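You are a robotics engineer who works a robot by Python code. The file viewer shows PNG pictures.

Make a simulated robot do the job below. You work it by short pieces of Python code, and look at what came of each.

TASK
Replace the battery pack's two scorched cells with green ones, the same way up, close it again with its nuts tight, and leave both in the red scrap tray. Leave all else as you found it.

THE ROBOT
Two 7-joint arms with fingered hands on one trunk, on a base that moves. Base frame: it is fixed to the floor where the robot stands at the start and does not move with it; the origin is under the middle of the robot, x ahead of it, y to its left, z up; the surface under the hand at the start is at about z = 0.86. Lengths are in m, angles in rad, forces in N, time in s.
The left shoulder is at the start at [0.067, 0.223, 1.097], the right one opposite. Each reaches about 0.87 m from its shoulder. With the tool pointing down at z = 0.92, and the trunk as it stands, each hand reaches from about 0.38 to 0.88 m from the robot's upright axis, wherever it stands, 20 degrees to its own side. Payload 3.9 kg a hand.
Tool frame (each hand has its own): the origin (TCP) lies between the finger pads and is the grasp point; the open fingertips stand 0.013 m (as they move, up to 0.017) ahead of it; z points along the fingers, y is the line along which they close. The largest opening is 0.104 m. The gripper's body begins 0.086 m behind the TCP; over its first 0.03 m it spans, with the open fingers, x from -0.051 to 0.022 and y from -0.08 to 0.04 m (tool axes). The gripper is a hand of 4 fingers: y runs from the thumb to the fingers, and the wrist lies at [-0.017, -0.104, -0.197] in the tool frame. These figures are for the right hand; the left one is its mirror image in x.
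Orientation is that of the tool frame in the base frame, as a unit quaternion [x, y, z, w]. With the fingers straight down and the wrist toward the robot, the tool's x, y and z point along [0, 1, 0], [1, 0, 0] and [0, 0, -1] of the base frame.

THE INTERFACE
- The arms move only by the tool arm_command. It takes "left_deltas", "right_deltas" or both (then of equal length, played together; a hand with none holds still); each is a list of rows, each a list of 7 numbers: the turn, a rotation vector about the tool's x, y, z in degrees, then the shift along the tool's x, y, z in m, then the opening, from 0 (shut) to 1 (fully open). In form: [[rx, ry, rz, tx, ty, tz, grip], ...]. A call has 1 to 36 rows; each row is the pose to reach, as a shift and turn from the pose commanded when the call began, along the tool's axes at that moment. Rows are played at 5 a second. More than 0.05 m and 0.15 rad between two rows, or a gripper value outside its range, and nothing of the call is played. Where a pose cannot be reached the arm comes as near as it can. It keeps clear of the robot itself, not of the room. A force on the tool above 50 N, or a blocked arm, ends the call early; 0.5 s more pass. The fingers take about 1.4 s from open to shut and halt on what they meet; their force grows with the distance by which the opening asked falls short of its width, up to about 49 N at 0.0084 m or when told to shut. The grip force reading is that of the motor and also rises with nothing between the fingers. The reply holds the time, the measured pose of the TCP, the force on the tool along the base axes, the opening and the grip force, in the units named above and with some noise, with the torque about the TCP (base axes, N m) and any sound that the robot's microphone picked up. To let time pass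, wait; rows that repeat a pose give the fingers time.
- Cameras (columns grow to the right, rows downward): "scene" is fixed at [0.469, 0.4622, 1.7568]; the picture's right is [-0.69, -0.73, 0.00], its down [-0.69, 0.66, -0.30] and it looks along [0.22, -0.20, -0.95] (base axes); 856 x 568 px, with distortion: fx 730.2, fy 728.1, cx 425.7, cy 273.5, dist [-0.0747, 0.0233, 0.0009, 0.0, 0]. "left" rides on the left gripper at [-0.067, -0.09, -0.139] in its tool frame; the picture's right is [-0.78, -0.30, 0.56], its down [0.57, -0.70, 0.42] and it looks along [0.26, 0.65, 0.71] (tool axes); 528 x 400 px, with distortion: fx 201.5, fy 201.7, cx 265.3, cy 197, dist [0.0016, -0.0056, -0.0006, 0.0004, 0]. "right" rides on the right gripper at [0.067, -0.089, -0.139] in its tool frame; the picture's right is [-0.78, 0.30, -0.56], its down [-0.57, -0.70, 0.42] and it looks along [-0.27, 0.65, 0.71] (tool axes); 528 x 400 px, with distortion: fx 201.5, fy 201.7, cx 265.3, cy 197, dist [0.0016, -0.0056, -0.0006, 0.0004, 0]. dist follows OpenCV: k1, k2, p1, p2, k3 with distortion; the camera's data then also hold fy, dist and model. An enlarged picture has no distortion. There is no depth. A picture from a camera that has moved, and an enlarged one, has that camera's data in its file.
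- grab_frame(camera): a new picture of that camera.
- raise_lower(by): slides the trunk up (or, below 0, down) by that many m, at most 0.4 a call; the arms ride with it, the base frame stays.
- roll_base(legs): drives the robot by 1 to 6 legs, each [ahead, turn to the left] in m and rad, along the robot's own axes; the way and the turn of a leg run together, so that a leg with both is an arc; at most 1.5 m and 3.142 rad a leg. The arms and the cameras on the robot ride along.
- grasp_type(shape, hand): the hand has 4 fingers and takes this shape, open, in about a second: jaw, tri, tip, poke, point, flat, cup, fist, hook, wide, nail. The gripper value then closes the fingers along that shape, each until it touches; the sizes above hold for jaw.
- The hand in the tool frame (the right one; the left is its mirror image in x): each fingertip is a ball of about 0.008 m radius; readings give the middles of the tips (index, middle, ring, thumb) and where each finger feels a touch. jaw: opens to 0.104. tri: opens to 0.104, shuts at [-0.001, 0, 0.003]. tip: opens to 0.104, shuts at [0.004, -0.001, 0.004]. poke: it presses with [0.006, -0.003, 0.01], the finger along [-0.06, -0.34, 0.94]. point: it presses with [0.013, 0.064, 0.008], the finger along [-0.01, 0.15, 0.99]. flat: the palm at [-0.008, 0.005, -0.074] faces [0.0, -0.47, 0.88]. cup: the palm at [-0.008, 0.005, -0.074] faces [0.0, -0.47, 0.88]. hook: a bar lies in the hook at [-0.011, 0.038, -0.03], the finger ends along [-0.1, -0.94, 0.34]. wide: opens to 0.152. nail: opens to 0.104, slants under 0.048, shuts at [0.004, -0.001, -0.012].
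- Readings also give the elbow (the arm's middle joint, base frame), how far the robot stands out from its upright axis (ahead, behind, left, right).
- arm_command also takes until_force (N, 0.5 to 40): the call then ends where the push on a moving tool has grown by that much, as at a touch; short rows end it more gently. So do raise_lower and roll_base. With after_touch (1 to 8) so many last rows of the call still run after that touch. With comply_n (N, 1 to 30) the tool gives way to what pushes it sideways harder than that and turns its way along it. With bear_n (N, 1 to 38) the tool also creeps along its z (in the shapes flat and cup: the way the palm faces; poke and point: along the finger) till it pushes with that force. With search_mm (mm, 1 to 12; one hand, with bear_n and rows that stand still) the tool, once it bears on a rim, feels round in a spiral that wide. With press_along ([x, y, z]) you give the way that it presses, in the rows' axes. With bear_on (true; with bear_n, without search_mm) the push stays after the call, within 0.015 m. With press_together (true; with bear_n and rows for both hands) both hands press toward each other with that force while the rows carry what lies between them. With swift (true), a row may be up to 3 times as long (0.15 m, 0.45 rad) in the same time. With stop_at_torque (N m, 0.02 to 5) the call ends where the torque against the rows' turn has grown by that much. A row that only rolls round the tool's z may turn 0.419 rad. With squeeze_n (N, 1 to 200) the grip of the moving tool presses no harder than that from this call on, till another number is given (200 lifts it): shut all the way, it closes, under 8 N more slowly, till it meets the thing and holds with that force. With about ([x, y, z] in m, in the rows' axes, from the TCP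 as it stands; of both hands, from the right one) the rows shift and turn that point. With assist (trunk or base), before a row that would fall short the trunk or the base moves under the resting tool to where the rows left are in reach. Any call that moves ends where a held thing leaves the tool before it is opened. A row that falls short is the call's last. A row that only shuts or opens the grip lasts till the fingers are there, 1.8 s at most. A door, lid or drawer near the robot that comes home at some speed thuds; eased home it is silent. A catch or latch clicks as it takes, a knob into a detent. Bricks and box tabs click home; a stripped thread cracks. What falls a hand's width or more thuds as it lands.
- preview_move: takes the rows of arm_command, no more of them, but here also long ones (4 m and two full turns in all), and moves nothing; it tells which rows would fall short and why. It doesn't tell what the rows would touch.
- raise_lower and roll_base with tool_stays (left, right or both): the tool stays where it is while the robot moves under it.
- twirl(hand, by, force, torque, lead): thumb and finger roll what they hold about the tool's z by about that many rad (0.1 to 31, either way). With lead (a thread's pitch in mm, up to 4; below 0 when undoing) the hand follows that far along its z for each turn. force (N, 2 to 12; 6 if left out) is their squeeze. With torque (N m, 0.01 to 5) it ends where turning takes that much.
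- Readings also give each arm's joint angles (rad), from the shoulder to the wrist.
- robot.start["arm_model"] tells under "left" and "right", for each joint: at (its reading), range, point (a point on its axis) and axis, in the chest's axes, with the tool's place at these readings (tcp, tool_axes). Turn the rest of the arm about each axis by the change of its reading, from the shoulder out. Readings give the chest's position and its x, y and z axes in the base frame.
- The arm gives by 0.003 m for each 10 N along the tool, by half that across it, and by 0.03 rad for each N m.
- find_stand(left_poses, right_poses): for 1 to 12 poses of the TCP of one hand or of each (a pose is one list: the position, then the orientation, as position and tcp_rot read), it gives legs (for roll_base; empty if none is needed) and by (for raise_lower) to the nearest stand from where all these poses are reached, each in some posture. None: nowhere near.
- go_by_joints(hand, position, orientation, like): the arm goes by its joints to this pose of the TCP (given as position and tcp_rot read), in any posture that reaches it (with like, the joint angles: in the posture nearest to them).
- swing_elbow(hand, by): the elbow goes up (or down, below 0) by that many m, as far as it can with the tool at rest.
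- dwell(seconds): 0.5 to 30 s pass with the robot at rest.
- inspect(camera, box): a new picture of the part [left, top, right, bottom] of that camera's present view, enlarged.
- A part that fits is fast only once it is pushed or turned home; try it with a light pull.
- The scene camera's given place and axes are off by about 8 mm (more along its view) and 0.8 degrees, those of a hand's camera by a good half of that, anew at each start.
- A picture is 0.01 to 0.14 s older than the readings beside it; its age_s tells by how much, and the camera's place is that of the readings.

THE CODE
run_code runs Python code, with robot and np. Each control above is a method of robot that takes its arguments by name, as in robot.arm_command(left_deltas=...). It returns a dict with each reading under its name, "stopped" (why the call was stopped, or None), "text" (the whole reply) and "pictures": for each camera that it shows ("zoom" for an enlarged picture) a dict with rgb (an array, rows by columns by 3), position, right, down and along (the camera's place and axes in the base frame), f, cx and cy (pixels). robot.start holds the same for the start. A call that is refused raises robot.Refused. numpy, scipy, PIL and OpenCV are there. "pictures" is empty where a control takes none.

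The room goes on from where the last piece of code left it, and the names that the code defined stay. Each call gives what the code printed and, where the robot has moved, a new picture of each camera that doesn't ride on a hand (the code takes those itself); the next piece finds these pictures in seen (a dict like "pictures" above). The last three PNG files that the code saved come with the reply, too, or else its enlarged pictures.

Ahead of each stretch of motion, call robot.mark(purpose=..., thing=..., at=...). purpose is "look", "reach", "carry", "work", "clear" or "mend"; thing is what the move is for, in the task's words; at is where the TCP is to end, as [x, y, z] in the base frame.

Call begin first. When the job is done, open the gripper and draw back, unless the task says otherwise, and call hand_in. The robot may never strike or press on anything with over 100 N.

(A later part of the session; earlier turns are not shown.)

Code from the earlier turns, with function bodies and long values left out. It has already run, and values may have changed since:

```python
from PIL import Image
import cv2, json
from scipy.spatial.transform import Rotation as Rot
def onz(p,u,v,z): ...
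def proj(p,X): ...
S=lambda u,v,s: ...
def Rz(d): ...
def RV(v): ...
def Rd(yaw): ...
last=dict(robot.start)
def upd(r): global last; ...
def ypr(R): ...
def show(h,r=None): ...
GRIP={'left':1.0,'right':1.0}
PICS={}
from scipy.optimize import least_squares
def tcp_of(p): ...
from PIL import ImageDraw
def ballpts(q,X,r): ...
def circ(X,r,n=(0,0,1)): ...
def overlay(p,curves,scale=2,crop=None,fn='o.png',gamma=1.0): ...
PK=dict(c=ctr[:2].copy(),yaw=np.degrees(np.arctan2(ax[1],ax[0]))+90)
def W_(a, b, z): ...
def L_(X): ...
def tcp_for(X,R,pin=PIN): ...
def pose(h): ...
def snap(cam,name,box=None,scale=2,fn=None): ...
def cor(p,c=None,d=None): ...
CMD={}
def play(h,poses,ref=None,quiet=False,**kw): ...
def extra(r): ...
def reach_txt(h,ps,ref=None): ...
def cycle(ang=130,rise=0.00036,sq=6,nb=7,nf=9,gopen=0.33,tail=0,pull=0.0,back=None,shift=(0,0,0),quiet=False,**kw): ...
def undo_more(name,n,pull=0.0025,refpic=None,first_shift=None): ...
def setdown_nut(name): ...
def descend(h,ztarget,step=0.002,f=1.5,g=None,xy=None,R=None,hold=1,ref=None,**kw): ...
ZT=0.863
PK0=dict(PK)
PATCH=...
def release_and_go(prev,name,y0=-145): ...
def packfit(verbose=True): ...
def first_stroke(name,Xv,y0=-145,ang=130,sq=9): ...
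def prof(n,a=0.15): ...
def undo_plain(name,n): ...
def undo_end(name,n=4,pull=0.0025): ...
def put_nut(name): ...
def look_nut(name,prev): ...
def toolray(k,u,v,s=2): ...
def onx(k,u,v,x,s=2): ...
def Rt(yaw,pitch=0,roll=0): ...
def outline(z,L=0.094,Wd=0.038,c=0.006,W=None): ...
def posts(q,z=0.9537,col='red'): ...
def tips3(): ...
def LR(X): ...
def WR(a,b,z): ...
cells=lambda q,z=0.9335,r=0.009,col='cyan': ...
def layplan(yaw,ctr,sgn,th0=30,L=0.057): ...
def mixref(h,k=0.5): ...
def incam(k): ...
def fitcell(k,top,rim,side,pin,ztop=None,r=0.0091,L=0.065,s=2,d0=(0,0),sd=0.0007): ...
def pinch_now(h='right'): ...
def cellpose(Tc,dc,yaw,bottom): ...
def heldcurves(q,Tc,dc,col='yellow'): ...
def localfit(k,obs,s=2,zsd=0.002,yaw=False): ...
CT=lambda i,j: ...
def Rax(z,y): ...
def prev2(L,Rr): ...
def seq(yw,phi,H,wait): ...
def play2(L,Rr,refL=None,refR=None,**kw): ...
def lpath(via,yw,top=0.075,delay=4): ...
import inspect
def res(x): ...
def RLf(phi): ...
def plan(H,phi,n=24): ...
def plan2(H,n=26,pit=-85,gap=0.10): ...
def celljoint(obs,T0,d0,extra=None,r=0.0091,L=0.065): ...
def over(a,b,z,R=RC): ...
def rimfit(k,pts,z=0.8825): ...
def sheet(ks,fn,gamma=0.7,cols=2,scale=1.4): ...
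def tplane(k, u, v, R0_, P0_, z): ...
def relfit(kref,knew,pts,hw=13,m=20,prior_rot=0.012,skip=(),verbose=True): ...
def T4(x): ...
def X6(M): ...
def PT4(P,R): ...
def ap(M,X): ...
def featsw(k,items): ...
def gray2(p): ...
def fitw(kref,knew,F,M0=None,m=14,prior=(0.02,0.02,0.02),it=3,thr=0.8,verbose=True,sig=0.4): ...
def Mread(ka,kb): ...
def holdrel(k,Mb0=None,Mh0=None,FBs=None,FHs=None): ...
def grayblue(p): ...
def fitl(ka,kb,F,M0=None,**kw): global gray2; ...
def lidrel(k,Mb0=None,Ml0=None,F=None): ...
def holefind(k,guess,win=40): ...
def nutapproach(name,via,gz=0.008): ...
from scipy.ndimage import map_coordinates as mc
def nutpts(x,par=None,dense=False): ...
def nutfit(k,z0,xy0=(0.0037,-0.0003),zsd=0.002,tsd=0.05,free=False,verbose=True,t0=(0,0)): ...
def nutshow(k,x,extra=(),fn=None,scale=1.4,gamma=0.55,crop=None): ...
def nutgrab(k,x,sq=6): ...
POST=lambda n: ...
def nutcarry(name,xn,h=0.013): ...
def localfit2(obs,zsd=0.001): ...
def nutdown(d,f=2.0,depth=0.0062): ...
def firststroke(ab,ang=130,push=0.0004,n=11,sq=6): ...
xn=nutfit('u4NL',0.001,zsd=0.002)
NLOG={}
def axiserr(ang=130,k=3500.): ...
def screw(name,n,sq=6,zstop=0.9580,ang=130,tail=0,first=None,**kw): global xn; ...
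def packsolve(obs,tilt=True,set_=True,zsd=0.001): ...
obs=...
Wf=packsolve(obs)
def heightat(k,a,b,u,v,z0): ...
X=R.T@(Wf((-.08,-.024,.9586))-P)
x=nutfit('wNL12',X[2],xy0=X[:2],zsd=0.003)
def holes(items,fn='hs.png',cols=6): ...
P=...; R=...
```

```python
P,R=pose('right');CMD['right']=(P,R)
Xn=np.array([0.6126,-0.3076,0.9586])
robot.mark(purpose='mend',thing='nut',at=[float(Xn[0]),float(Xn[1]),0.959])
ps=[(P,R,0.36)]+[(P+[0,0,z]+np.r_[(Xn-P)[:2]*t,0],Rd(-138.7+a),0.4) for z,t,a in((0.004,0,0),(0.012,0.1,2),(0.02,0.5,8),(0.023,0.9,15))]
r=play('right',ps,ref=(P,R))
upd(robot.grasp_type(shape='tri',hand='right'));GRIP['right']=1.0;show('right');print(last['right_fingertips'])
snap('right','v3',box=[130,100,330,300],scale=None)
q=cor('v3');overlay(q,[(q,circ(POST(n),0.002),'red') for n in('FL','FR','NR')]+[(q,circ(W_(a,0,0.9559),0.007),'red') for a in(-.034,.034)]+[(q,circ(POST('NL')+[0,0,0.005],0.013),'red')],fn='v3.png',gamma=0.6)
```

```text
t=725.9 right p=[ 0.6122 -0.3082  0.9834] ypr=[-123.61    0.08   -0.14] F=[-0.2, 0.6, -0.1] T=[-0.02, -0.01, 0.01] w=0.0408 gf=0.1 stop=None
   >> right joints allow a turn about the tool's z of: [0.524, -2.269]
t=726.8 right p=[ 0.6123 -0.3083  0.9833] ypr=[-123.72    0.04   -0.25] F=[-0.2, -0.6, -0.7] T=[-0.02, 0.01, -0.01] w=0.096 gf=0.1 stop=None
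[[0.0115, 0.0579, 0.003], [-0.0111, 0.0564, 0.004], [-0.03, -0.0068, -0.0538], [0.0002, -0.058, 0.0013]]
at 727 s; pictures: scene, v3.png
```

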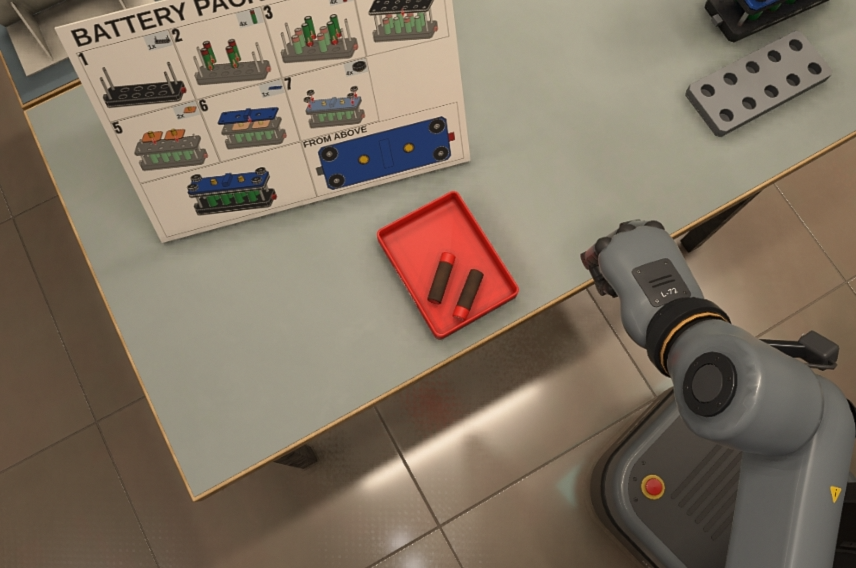

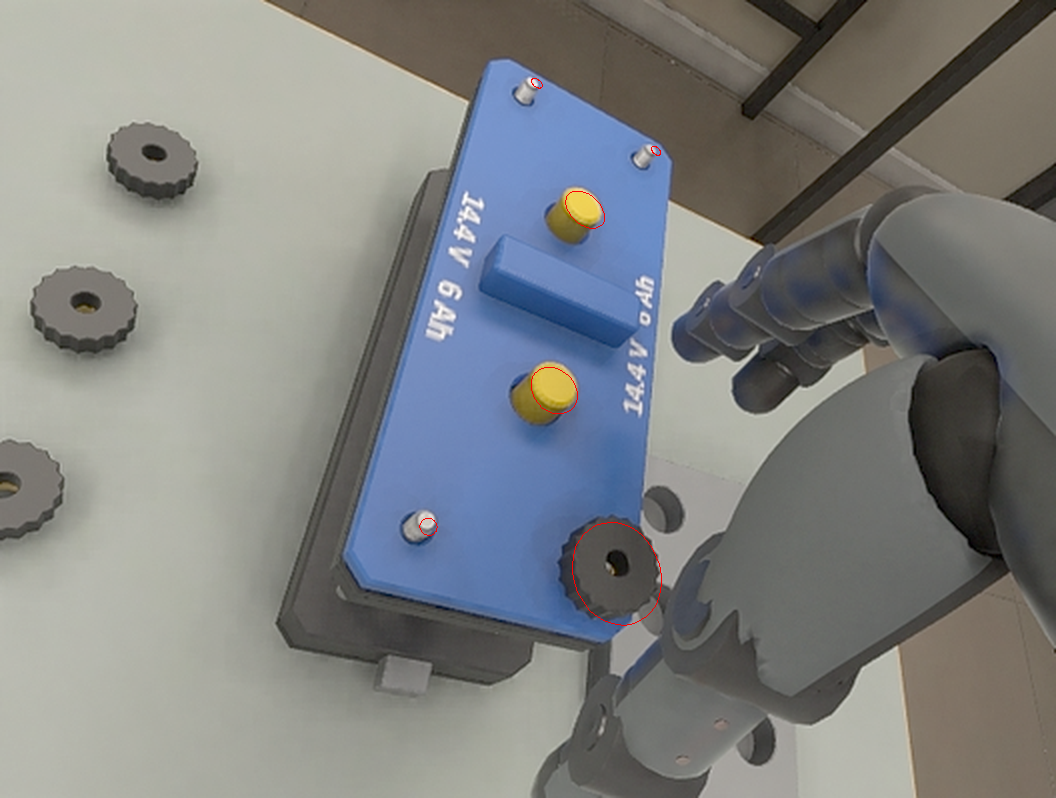

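```python
obs=[('v3',(.08,.024,.9537),534,82),('v3',(.08,-.024,.9537),653,149),('v3',(.034,0,.9559),582,205),('v3',(-.034,0,.9559),554,385),('v3',(-.08,.024,.9537),426,521),('v3',(-.08,-.024,.9592),616,562)]
Wf=packsolve(obs,tilt=False)
PIN3=np.array([-0.0008,0.0,0.0033]);Xn=POST('NL');print(Xn)
P,R=CMD['right'];Rs=Rd(-12);Pt=tcp_for(Xn,Rs,PIN3);Pt[2]=0.9598
ps=[]
for t in prof(14,0.2):
    R_=Rd(-123.7+(123.7-12)*t);X=(P+R@PIN3)*(1-t)+(Pt+Rs@PIN3)*t;X[2]=P[2]-0.0033-0.006*t;ps.append((X-R_@PIN3,R_,1-(1-0.38)*min(1,t*1.25)))
ps+=[(Pt+[0,0,z],Rs,0.38) for z in(0.011,0.005,0.001,0,0)]
print(reach_txt('right',ps),max(np.linalg.norm(Rot.from_matrix(a[1].T@b[1]).as_rotvec()) for a,b in zip(ps,ps[1:])))
r=play('right',ps,ref=(P,R));print(last['right_fingertips'])
snap('right','v4',box=[208,190,316,272],scale=None);x=nutfit('v4',0.001,xy0=(0,0),zsd=0.002);q=incam('v4')
nutshow('v4',x,extra=[(ballpts(q,np.array(last['right_fingertips'][i]),0.008),'cyan') for i in(0,1,3)],fn='v4.png',scale=2)
```

```text
pack [ 0.6125 -0.3902] yaw -16.93 dz -1.28 tilt [0.05 0.01] [ 0.1 -0.9 -0.1 -0.9  0.5  1.  -1.6 -0.1  0.9 -1.3  0.3  1.8 -1.3  0.4  0.1]
[ 0.6129 -0.3066  0.9537]
every row is in reach 0.17406542629264918
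t=733.0 right p=[ 0.6134 -0.3057  0.958 ] ypr=[-12.34   0.16  -0.02] F=[0.0, -0.4, 0.7] T=[-0.01, 0.04, 0.02] w=0.0397 gf=0.0 stop=None
   >> right joints allow a turn about the tool's z of: [2.618, -0.349]
[[0.0098, 0.0278, 0.0035], [-0.0111, 0.0273, 0.0039], [-0.03, -0.0068, -0.0538], [-0.0004, -0.0287, 0.0036]]
  nut v4 top mm [-0.98 -1.04 -0.42] tilt [ 0.3 -0. ] phase 11.4 n 75 med 0.17
at 733 s; pictures: scene, v4.png
```

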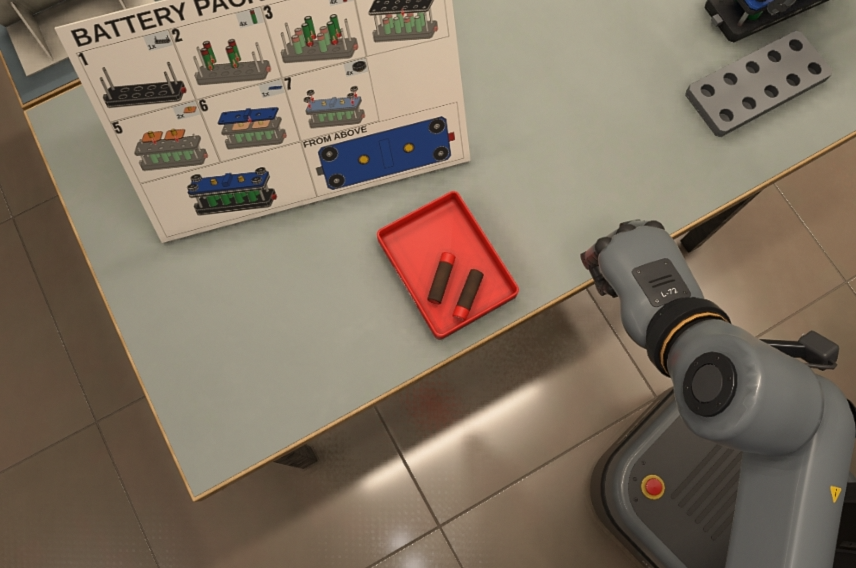

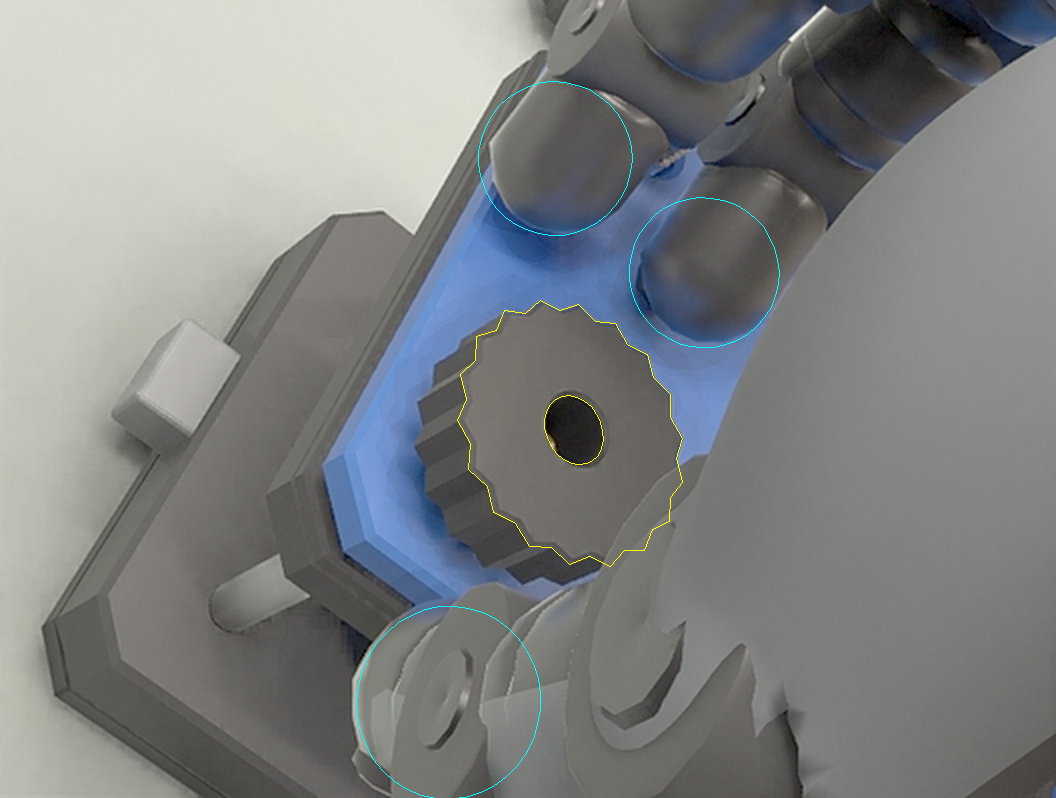

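```python
P,R=CMD['right'];P2=P+R@np.array([0.0,-0.0017,-0.0011])
r=play('right',[(P2,R,0.33),(P2,R,0.27),(P2,R,0.0),(P2,R,0.0),(P2,R,0.0)],ref=(P,R),squeeze_n=8);print(last['right_fingertips'])
B3=[222,203,310,269]
snap('right','v5',box=B3,scale=None);x=nutfit('v5',0.001,xy0=(0,0),zsd=0.002);q=incam('v5')
nutshow('v5',x,fn='v5.png',scale=2)
```

```text
t=735.3 right p=[ 0.6113 -0.3057  0.9599] ypr=[-12.34   0.16  -0.02] F=[-0.2, -0.2, 0.9] T=[-0.02, 0.01, 0.02] w=0.0199 gf=6.8 stop=None
   >> left_mean force: [0.02, 0.02, -0.08] | right_mean force: [0.71, 0.28, 0.12] | right_touch: [[0.0058, 0.0112, 0.0039], [-0.0092, 0.0106, 0.0031], -, [-0.001, -0.0128, 0.0026]] | right joints allow a turn about the tool's z of: [2.618, -0.349]
[[0.008, 0.0177, 0.0035], [-0.0109, 0.0158, 0.0033], [-0.0299, -0.0073, -0.059], [0.0007, -0.0178, 0.0033]]
  nut v5 top mm [-1.61  1.4   1.73] tilt [0.  0.1] phase 11.1 n 57 med 0.39
at 735 s; pictures: scene, v5.png
```

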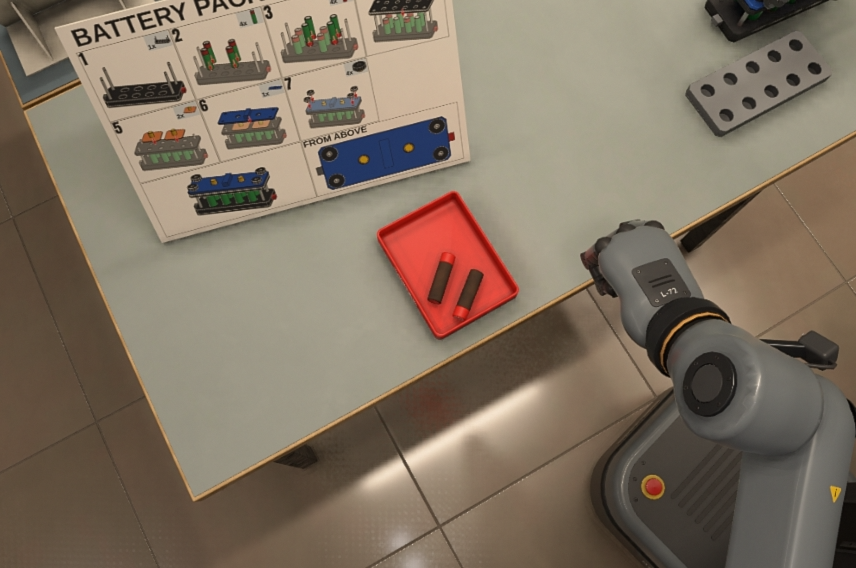

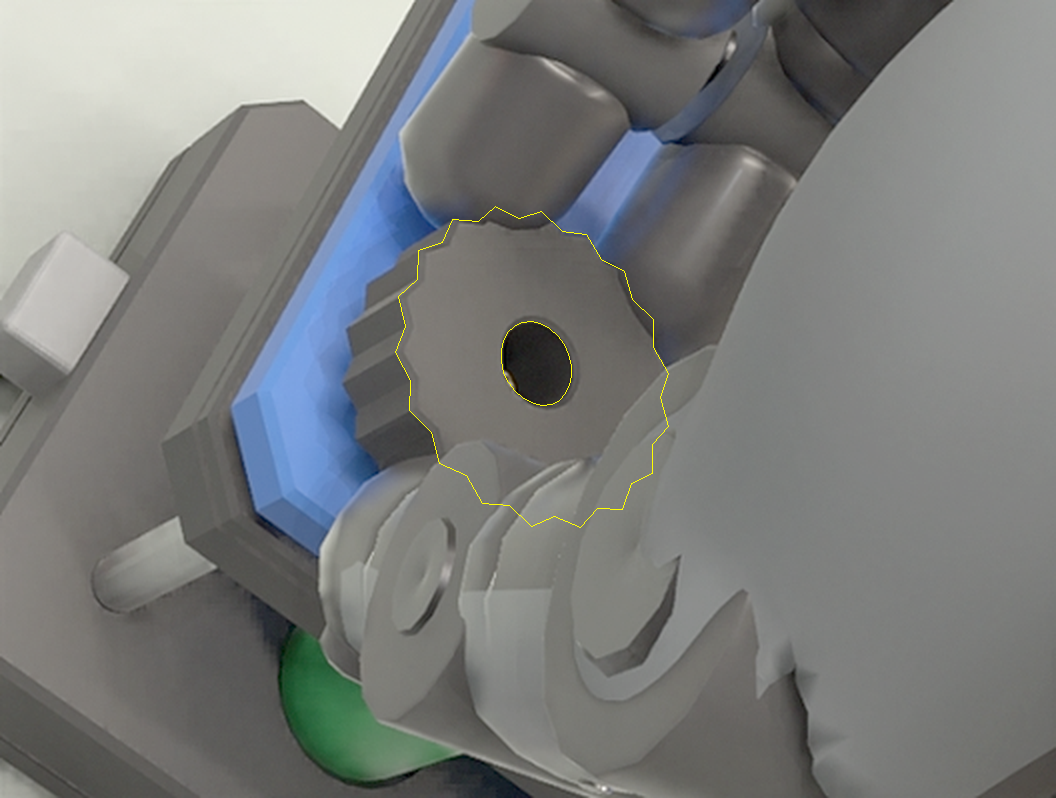

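```python
def turn(ab,ang=130,push=0.0003,n=11,sq=8,tq=0.12,tail=2):
    P,R=CMD['right'];ab=np.array([ab[0],ab[1],0.0])
    rows=([[0,0,0,0,0,push,0.0]] if push else [])+[[0,0,float(ang*t),0,0,push,0.0] for t in prof(n,0.2)];rows+=[rows[-1]]*tail
    r=upd(robot.arm_command(right_deltas=rows,about=list(map(float,ab)),squeeze_n=sq,stop_at_torque=tq))
    R2=R@RV([0,0,ang]);CMD['right']=(P+R@ab+R@np.array([0,0,push])-R2@ab,R2) if not r['stopped'] else pose('right');show('right');extra(r);print('  ',last['right_fingertips']);return r
def look(name,fn='w.png'):
    global xn
    k=f'w{name}{len(NLOG.setdefault(name,[]))}';snap('right',k,box=B3,scale=None);xn=nutfit(k,0.001,xy0=(-0.001,0.001),zsd=0.002);P,R=pose('right');Wn=P+R@xn[:3];NLOG[name].append((k,xn,Wn));print('      world',Wn)
    if fn: nutshow(k,xn,fn=fn,scale=2)
    return k
robot.mark(purpose='work',thing='nut',at=[float(x) for x in CMD['right'][0]])
turn((-0.0013,0.0004),ang=128,push=0.0004)
k=look('NL');holes([('v5',x[:3]),(k,xn[:3]),'s0NL','s1NL'],cols=4)
```

```text
t=739.4 right p=[ 0.6132 -0.3097  0.9615] ypr=[-129.37   -0.07    0.15] F=[3.4, -3.5, 0.3] T=[0.0, 0.01, 0.07] w=0.014 gf=8.1 stop=stopped in row 11 (right hand): the torque grew by the amount asked; the commanded pose is now the measured one
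   >> right_touch: [[0.0021, 0.0066, 0.0031], [-0.0107, 0.0138, 0.0048], -, [-0.0031, -0.0111, 0.0031]] | right joints allow a turn about the tool's z of: [0.524, -2.443] | stopped in row 11 (right hand): the torque grew by the amount asked; the commanded pose is now the measured one
   [[0.0079, 0.0114, 0.003], [-0.0102, 0.0177, 0.0047], [-0.0309, -0.0043, -0.0655], [0.0012, -0.0163, 0.0027]]
  nut wNL13 top mm [5.53 3.27 0.93] tilt [-3.2  0.4] phase 1.3 n 20 med 0.49 
      world [ 0.6154 -0.3157  0.9606]
at 739 s; pictures: scene, w.png, hs.png
```

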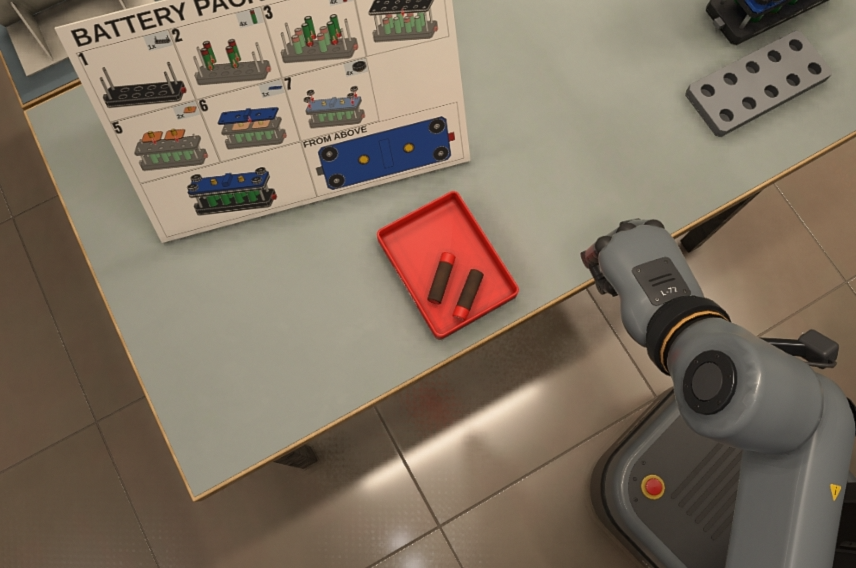

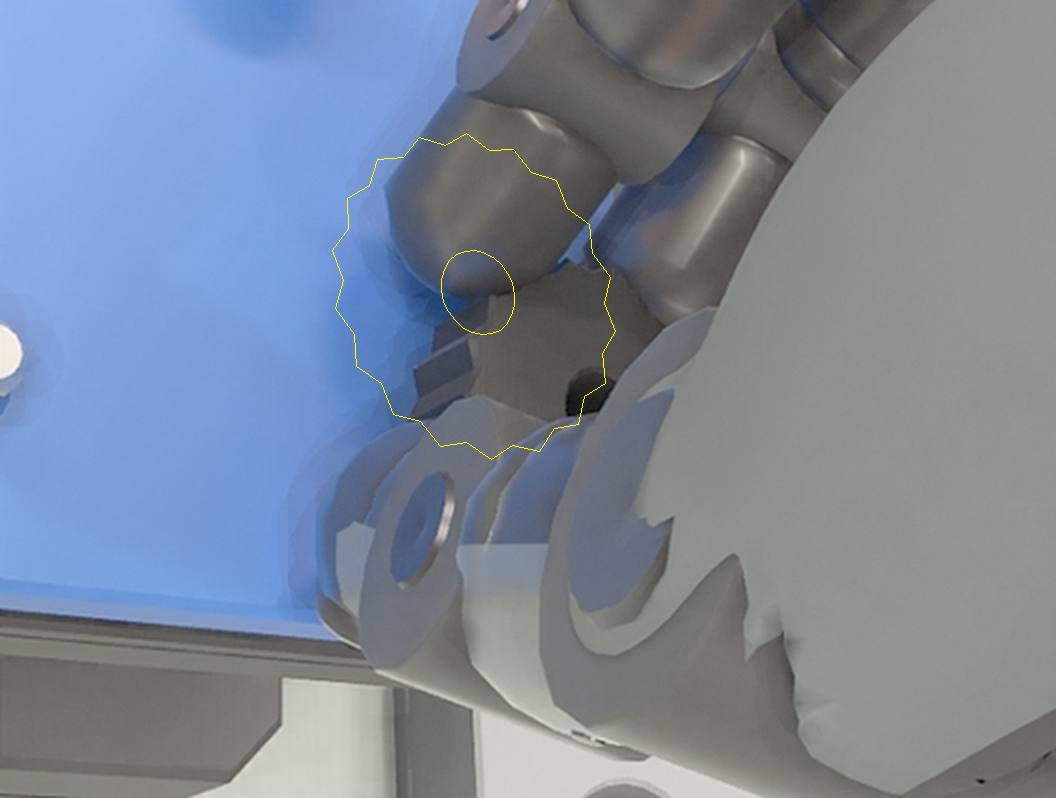

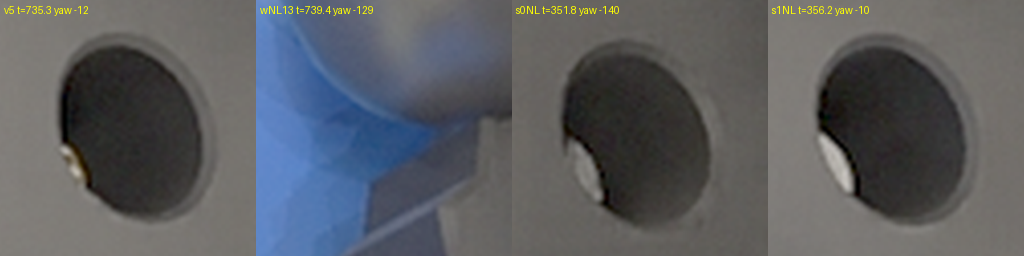

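```python
P,R=CMD['right'];P2=P+R@np.array([-0.007,0.0005,0])
r=play('right',[(P,R,0.36),(P+(P2-P)*0.5,R,0.36),(P2,R,0.36),(P2,R,0.36)],ref=(P,R))
k=look('NL');holes([('v5',x[:3]),(k,xn[:3]),'s0NL','s1NL'],cols=4)
snap('right','v6',box=[130,100,330,300],scale=None);overlay(cor('v6'),[],fn='v6.png',gamma=0.6)
```

```text
t=741.8 right p=[ 0.6063 -0.3037  0.9623] ypr=[-129.26   -0.18    0.18] F=[0.4, 0.2, 0.1] T=[0.02, 0.02, 0.0] w=0.0366 gf=0.0 stop=None
   >> right joints allow a turn about the tool's z of: [0.698, -2.443]
  nut wNL14 top mm [-0.15  0.84  2.67] tilt [ 0.4 -0. ] phase 15.2 n 80 med 0.23 
      world [ 0.6057 -0.3043  0.9596]
at 742 s; pictures: scene, w.png, hs.png, v6.png
```

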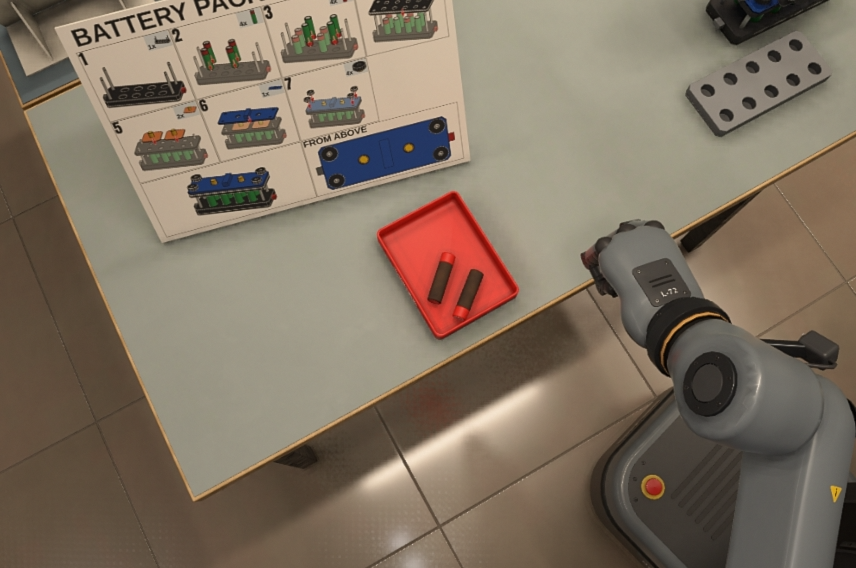

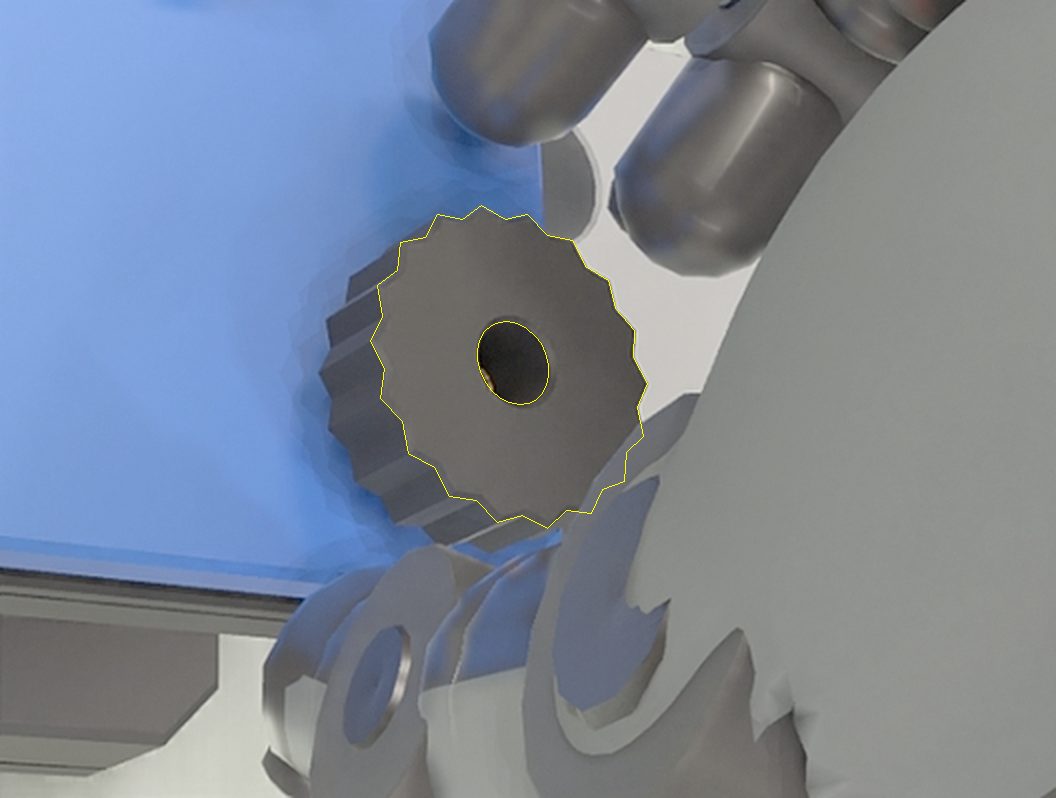

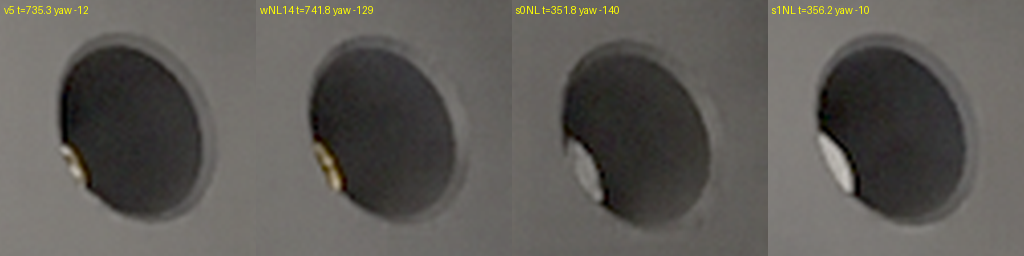

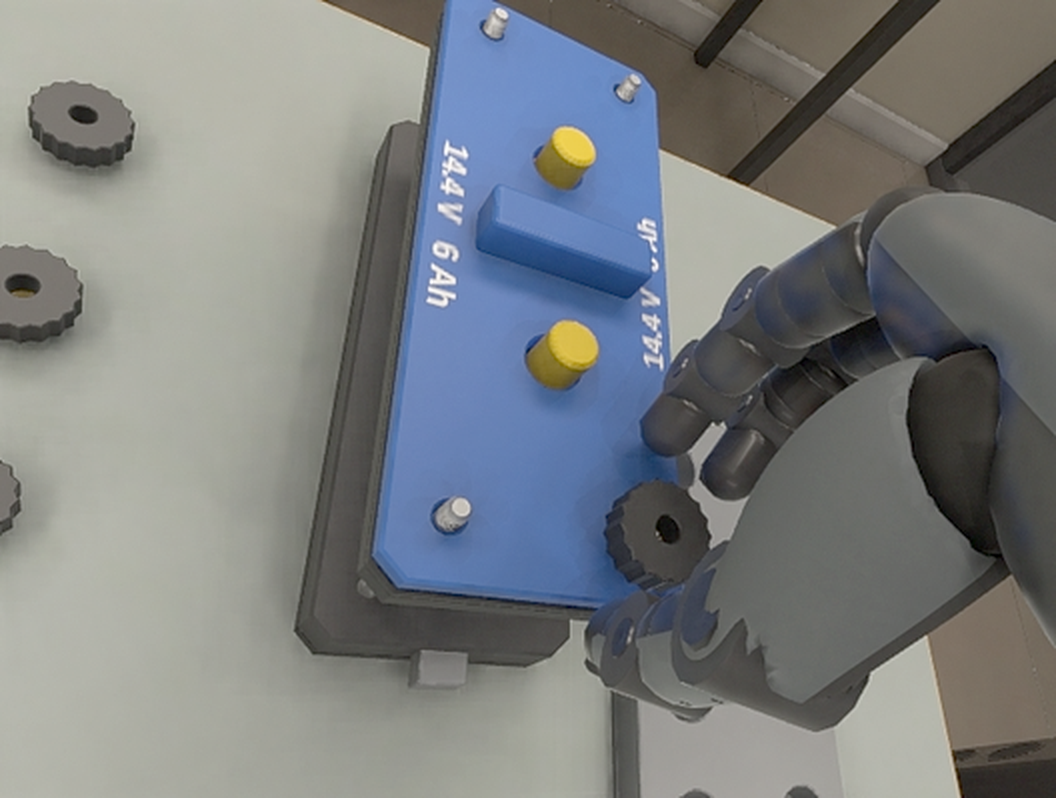

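```python
for k in('h0','h2','i0','i1','i2','i3','i4','j0','k0','k1','k2','k3','k4','u2NL','gNL','gFL','g0','v2','v6','a1','a2','a3','a4','b3','e9'):
    if PICS[k]['cam']=='right': P,R=tcp_of(PICS[k]);print(k,PICS[k]['state']['time_s'],P,np.round(ypr(R),1),PICS[k]['f'])
overlay(cor('h0'),[],fn='h0.png',gamma=0.55);overlay(cor('gNL'),[],fn='gNL.png',gamma=0.55);sheet(['i0','i1','i4','j0'],'is.png',gamma=0.55)
```

```text
h0 436.8 [ 0.5981 -0.3091  0.9662] [-10.2   0.    0.2] 663.0
h2 441.8 [ 0.751  -0.2966  0.8742] [-40.    0.   -0.1] 794.1
i0 447.4 [ 0.6037 -0.3895  0.9691] [-12.6  -0.8   0.4] 400.0
i1 449.1 [ 0.603  -0.3901  0.9379] [-12.   -0.9  -0.3] 446.5
i2 449.1 [ 0.603  -0.3901  0.9379] [-12.   -0.9  -0.3] 1062.7
i3 451.4 [ 0.6034 -0.3895  0.9457] [-12.3  -1.7  -0. ] 445.4
i4 454.4 [ 0.6036 -0.3897  0.9455] [-12.3  -1.6  -0. ] 445.4
j0 458.0 [ 0.6019 -0.3938  0.9575] [-20.8   0.4  -0.2] 445.4
k0 471.7 [ 0.6058 -0.3919  0.9858] [-12.2  -0.1  -0.2] 397.9
k1 471.7 [ 0.6058 -0.3919  0.9858] [-12.2  -0.1  -0.2] 893.9
k2 478.4 [ 0.6037 -0.3918  0.9395] [-12.3  -0.8  -0. ] 445.4
k3 480.0 [ 0.6031 -0.3895  0.9524] [-12.2  -1.1   0. ] 445.4
k4 486.6 [ 0.6025 -0.3906  0.95  ] [-12.3  -0.6   0.1] 444.8
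u2NL 636.5 [ 0.5973 -0.3095  0.9824] [-10.    0.1   0.2] 664.4
gNL 348.2 [ 0.5963 -0.3047  0.9774] [-139.9   -0.     0.2] 804.2
gFL 241.5 [ 0.6402 -0.3166  0.9782] [-135.2    0.3   -0.3] 804.2
g0 144.0 [ 0.5607 -0.4601  0.9779] [-145.1   -0.     0.1] 804.2
v2 722.4 [ 0.594  -0.3018  0.9617] [-138.6   -0.2   -0.2] 663.5
v6 741.8 [ 0.6063 -0.3037  0.9623] [-129.2   -0.1    0.2] 401.7
a1 3.6 [ 0.5743 -0.3101  1.0582] [-29.9   0.4  -0. ] 201.5
a2 5.3 [ 0.5707 -0.4738  1.0232] [-59.3   0.1   0.3] 201.5
a3 6.3 [ 0.6054 -0.4692  0.9839] [-58.3  -0.1  -0.2] 804.9
a4 9.1 [ 0.6058 -0.4749  0.9556] [-57.7   0.1   0.3] 804.9
b3 53.6 [ 0.608  -0.476   0.9602] [-19.7  -0.2  -0.3] 663.0
e9 132.0 [ 0.6084 -0.4773  0.9664] [-15.1   0.    0.1] 663.0
at 742 s; pictures: h0.png, gNL.png, is.png
```

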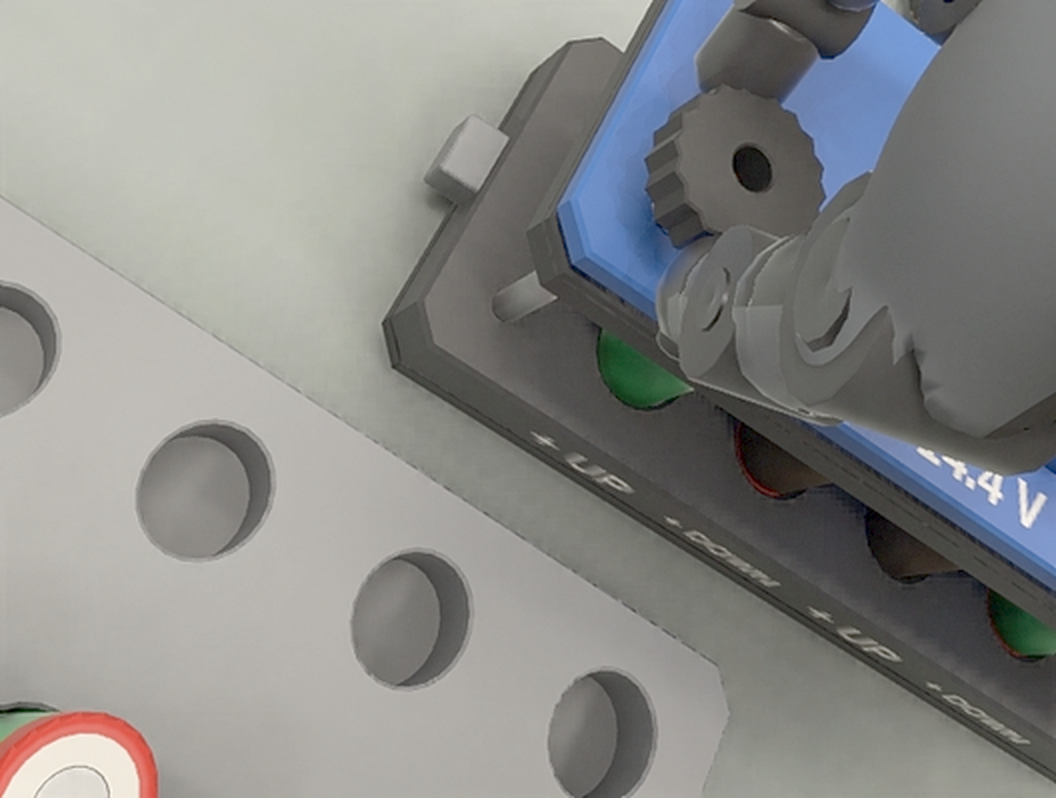

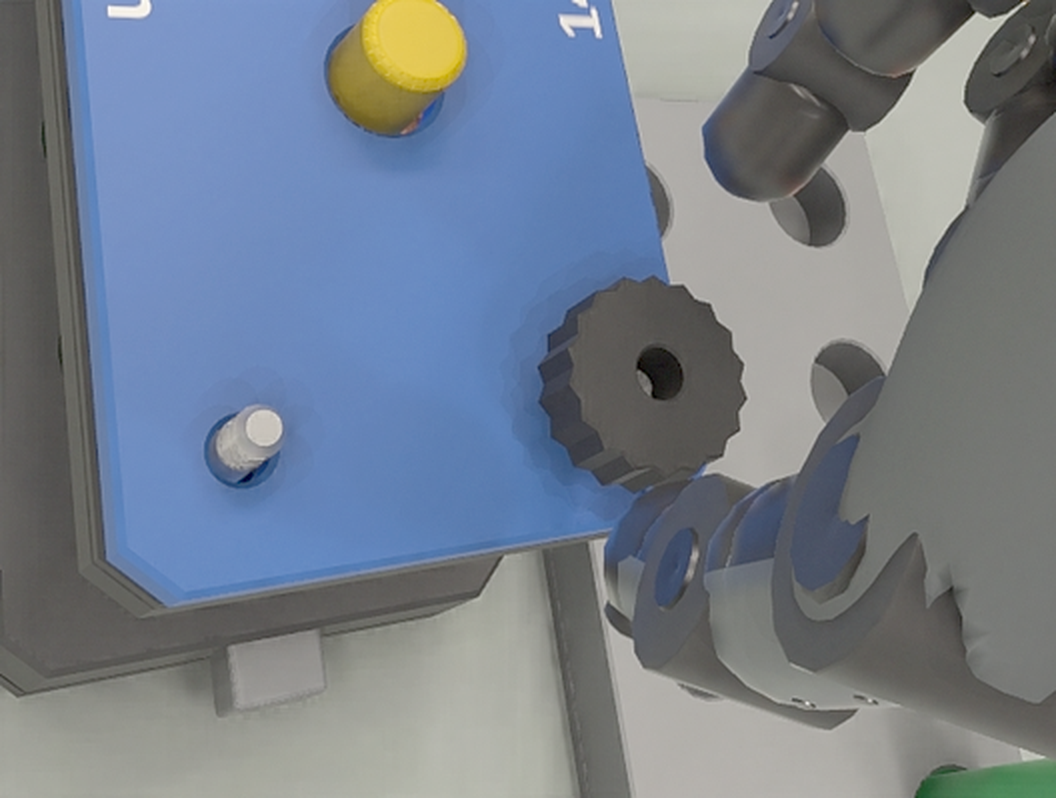

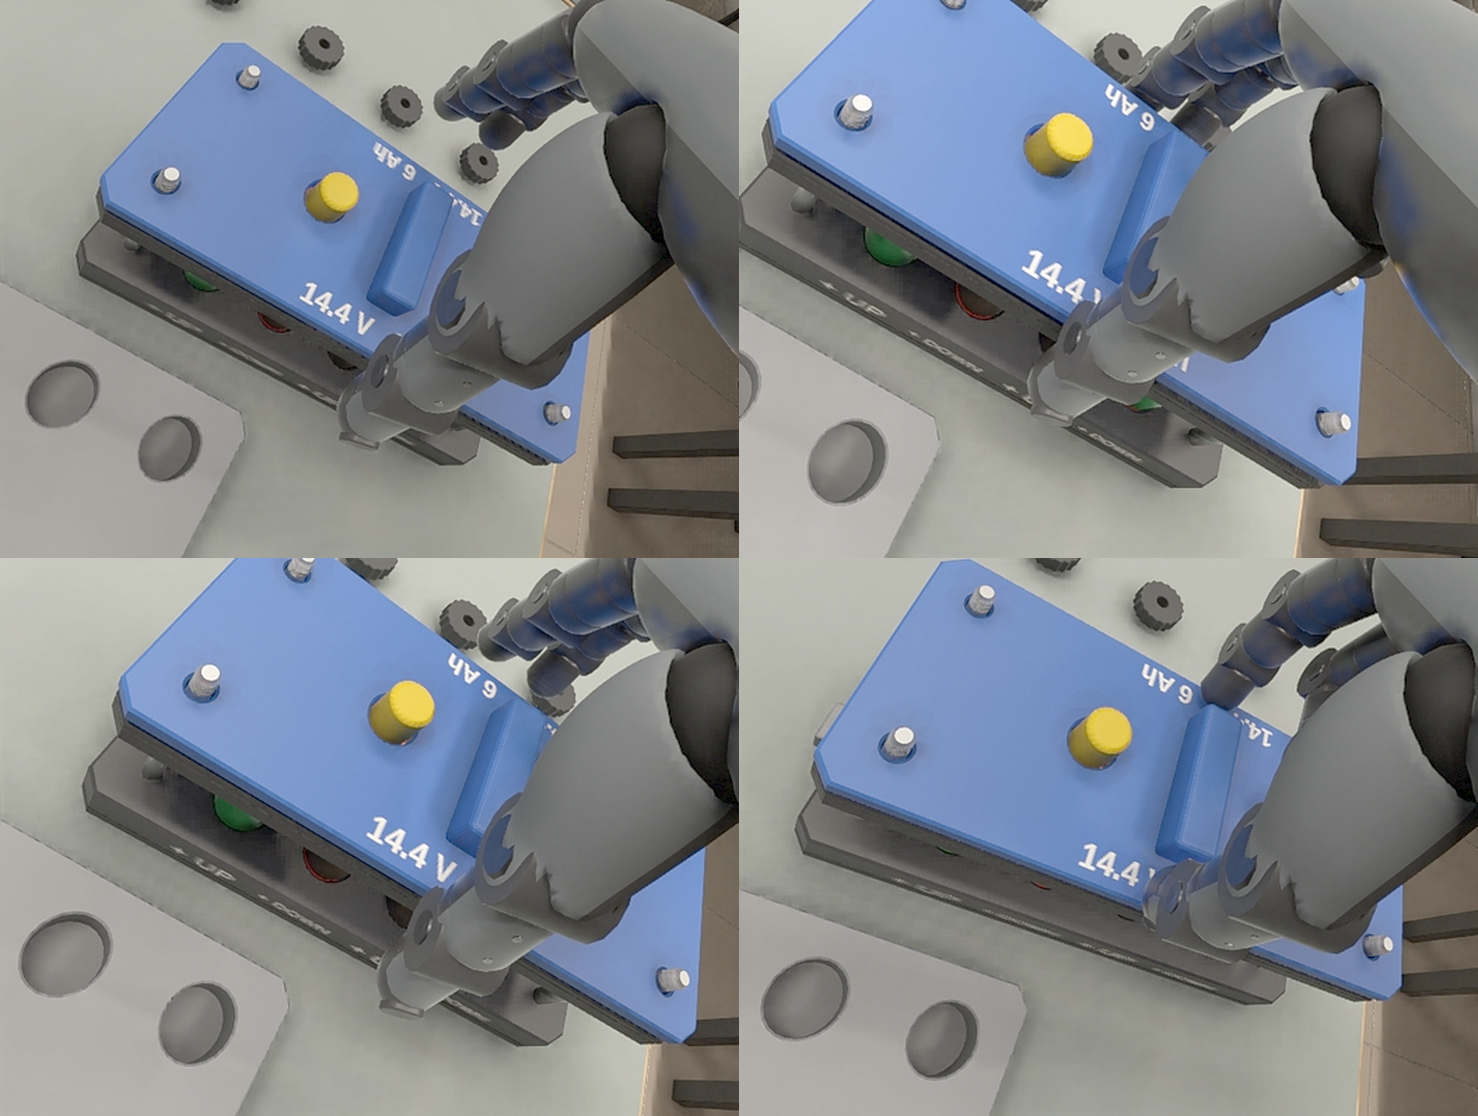

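```python
def circfit(k,u,v,z,r,mode,free=True):
    """mode 'tip': bright disc; 'hole': blue outside, other inside; 'knob'. Gives world centre on plane z, radius"""
    q=cor(k);a=np.asarray(PICS[k]['rgb']).astype(np.float32)
    g={'tip':a[...,0],'hole':a[...,2]-0.75*a[...,0],'knob':a[...,1]}[mode];g=cv2.GaussianBlur(g,(0,0),0.6);sg=1 if mode=='hole' else -1
    C=onz(q,*S(u,v,2),z);h=np.linspace(0,2*np.pi,72,endpoint=False);cs=np.stack([np.cos(h),np.sin(h),0*h],1);x=np.array([C[0],C[1],r])
    for w in(2.5,1.75,1.5):
        X=np.r_[x[:2],z]+cs*x[2];U=proj(q,X);d=proj(q,X+np.stack([-cs[:,1],cs[:,0],0*h],1)*1e-4)-U;d/=np.linalg.norm(d,axis=1)[:,None];n=np.stack([d[:,1],-d[:,0]],1);n*=np.sign(((U-U.mean(0))*n).sum(1))[:,None]
        s=np.arange(-w,w+.01,0.25);f=lambda o:mc(g,[U[:,1,None]+n[:,1,None]*(s+o),U[:,0,None]+n[:,0,None]*(s+o)],order=1);G=sg*(f(0.5)-f(-0.5))
        i=G.argmax(1);ok=(i>0)&(i<len(s)-1)&(G.max(1)>(4 if mode!='knob' else 1.5));E=U+n*s[i][:,None]
        res=lambda y:np.r_[(((proj(q,np.r_[y[:2],z]+cs*y[2])-E)*n).sum(1)/0.3)[ok],(y[2]-r)/(0.0003 if free else 0.00001)]
        o=least_squares(res,x,x_scale=1e-3,loss='cauchy');x=o.x
    return np.r_[x[:2],z],x[2],int(ok.sum())
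def pairs(k,items,show_=True):
    q=cor(k);rows=[];ims=[]
    for name,(tu,tv),(hu,hv) in items:
        kn=name[0]=='k';zt=0.9559 if kn else 0.9537
        Tt,rt,nt=circfit(k,tu,tv,zt,0.0058 if kn else 0.0021,'knob' if kn else 'tip');Hh,rh,nh=circfit(k,hu,hv,0.944,0.0085 if kn else 0.0044,'hole')
        view=(Hh-q['position'])[:2]/(q['position'][2]-0.944);rows.append((name,Tt,Hh,view))
        print('  ',k,name,'hole-tip mm',np.round((Hh-Tt)[:2]*1000,2),'view',np.round(view,2),'r',round(rt*1000,2),round(rh*1000,2),nt,nh)
        c=proj(q,Hh)[0];hw=q['f']*(0.085 if kn else 0.05);ims.append(overlay(q,[(q,circ(Tt,rt),'red'),(q,circ(Hh,rh),'yellow')],scale=130/hw,fn=None,gamma=0.6,crop=[c[0]-hw,c[1]-hw,c[0]+hw,c[1]+hw]))
    return rows,ims
A,im1=pairs('gNL',[('FL',(264,426),(243,450)),('k1',(416,42),(385,78))])
B,im2=pairs('v2',[('FL',(390,454),(373,470)),('k1',(576,129),(545,163))])
C,im3=pairs('v1',[('FR',(405,131),(396,159)),('NR',(640,224),(627,248))])
D_,im4=pairs('i0',[('NL',(245,250),(238,261)),('FL',(362,103),(355,114)),('NR',(806,589),(790,590))])
E,im5=pairs('n8',[('NL',(202,306),(195,319)),('FL',(311,120),(303,134))])
F_,im6=pairs('j1',[('NL',(229,262),(220,280)),('FL',(348,53),(338,75)),('NR',(925,560),(906,563))])
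ims=im1+im2+im3+im4+im5+im6;W=Image.new('RGB',(260*6,260*3));[W.paste(im,(260*(i%6),260*(i//6))) for i,im in enumerate(ims)];W.save('pp.png')
```

```text
gNL FL hole-tip mm [-0.63  0.33] view [-0.38 -0.13] r 1.97 4.27 72 60
   gNL k1 hole-tip mm [-1.11  0.43] view [-0.56 -0.34] r 6.13 8.11 25 35
   v2 FL hole-tip mm [-1.08 -0.64] view [-0.33 -0.2 ] r 1.96 4.28 72 66
   v2 k1 hole-tip mm [ 0.3  -0.22] view [-0.55 -0.42] r 6.05 8.33 59 35
   v1 FR hole-tip mm [-1.38 -2.88] view [-0.61 -1.13] r 1.93 4.15 72 49
   v1 NR hole-tip mm [-1.98 -2.69] view [-0.89 -1.04] r 1.96 4.05 72 52
   i0 NL hole-tip mm [1.65 0.05] view [ 0.44 -0.03] r 1.98 4.12 72 66
   i0 FL hole-tip mm [ 1.87 -0.09] view [ 0.71 -0.09] r 1.98 3.92 72 64
   i0 NR hole-tip mm [ 0.57 -1.87] view [ 0.24 -0.94] r 1.94 4.08 72 57
   n8 NL hole-tip mm [ 0.38 -0.37] view [ 0.33 -0.07] r 1.98 4.22 72 58
   n8 FL hole-tip mm [ 0.97 -0.47] view [ 0.57 -0.13] r 1.97 4.11 72 54
   j1 NL hole-tip mm [ 0.57 -0.24] view [ 0.36 -0.07] r 1.98 4.29 72 55
   j1 FL hole-tip mm [ 1.1  -0.28] view [ 0.65 -0.13] r 1.94 4.1 72 62
   j1 NR hole-tip mm [ 0.52 -3.11] view [ 0.15 -1.04] r 1.95 4.12 72 54
at 742 s; pictures: pp.png
```

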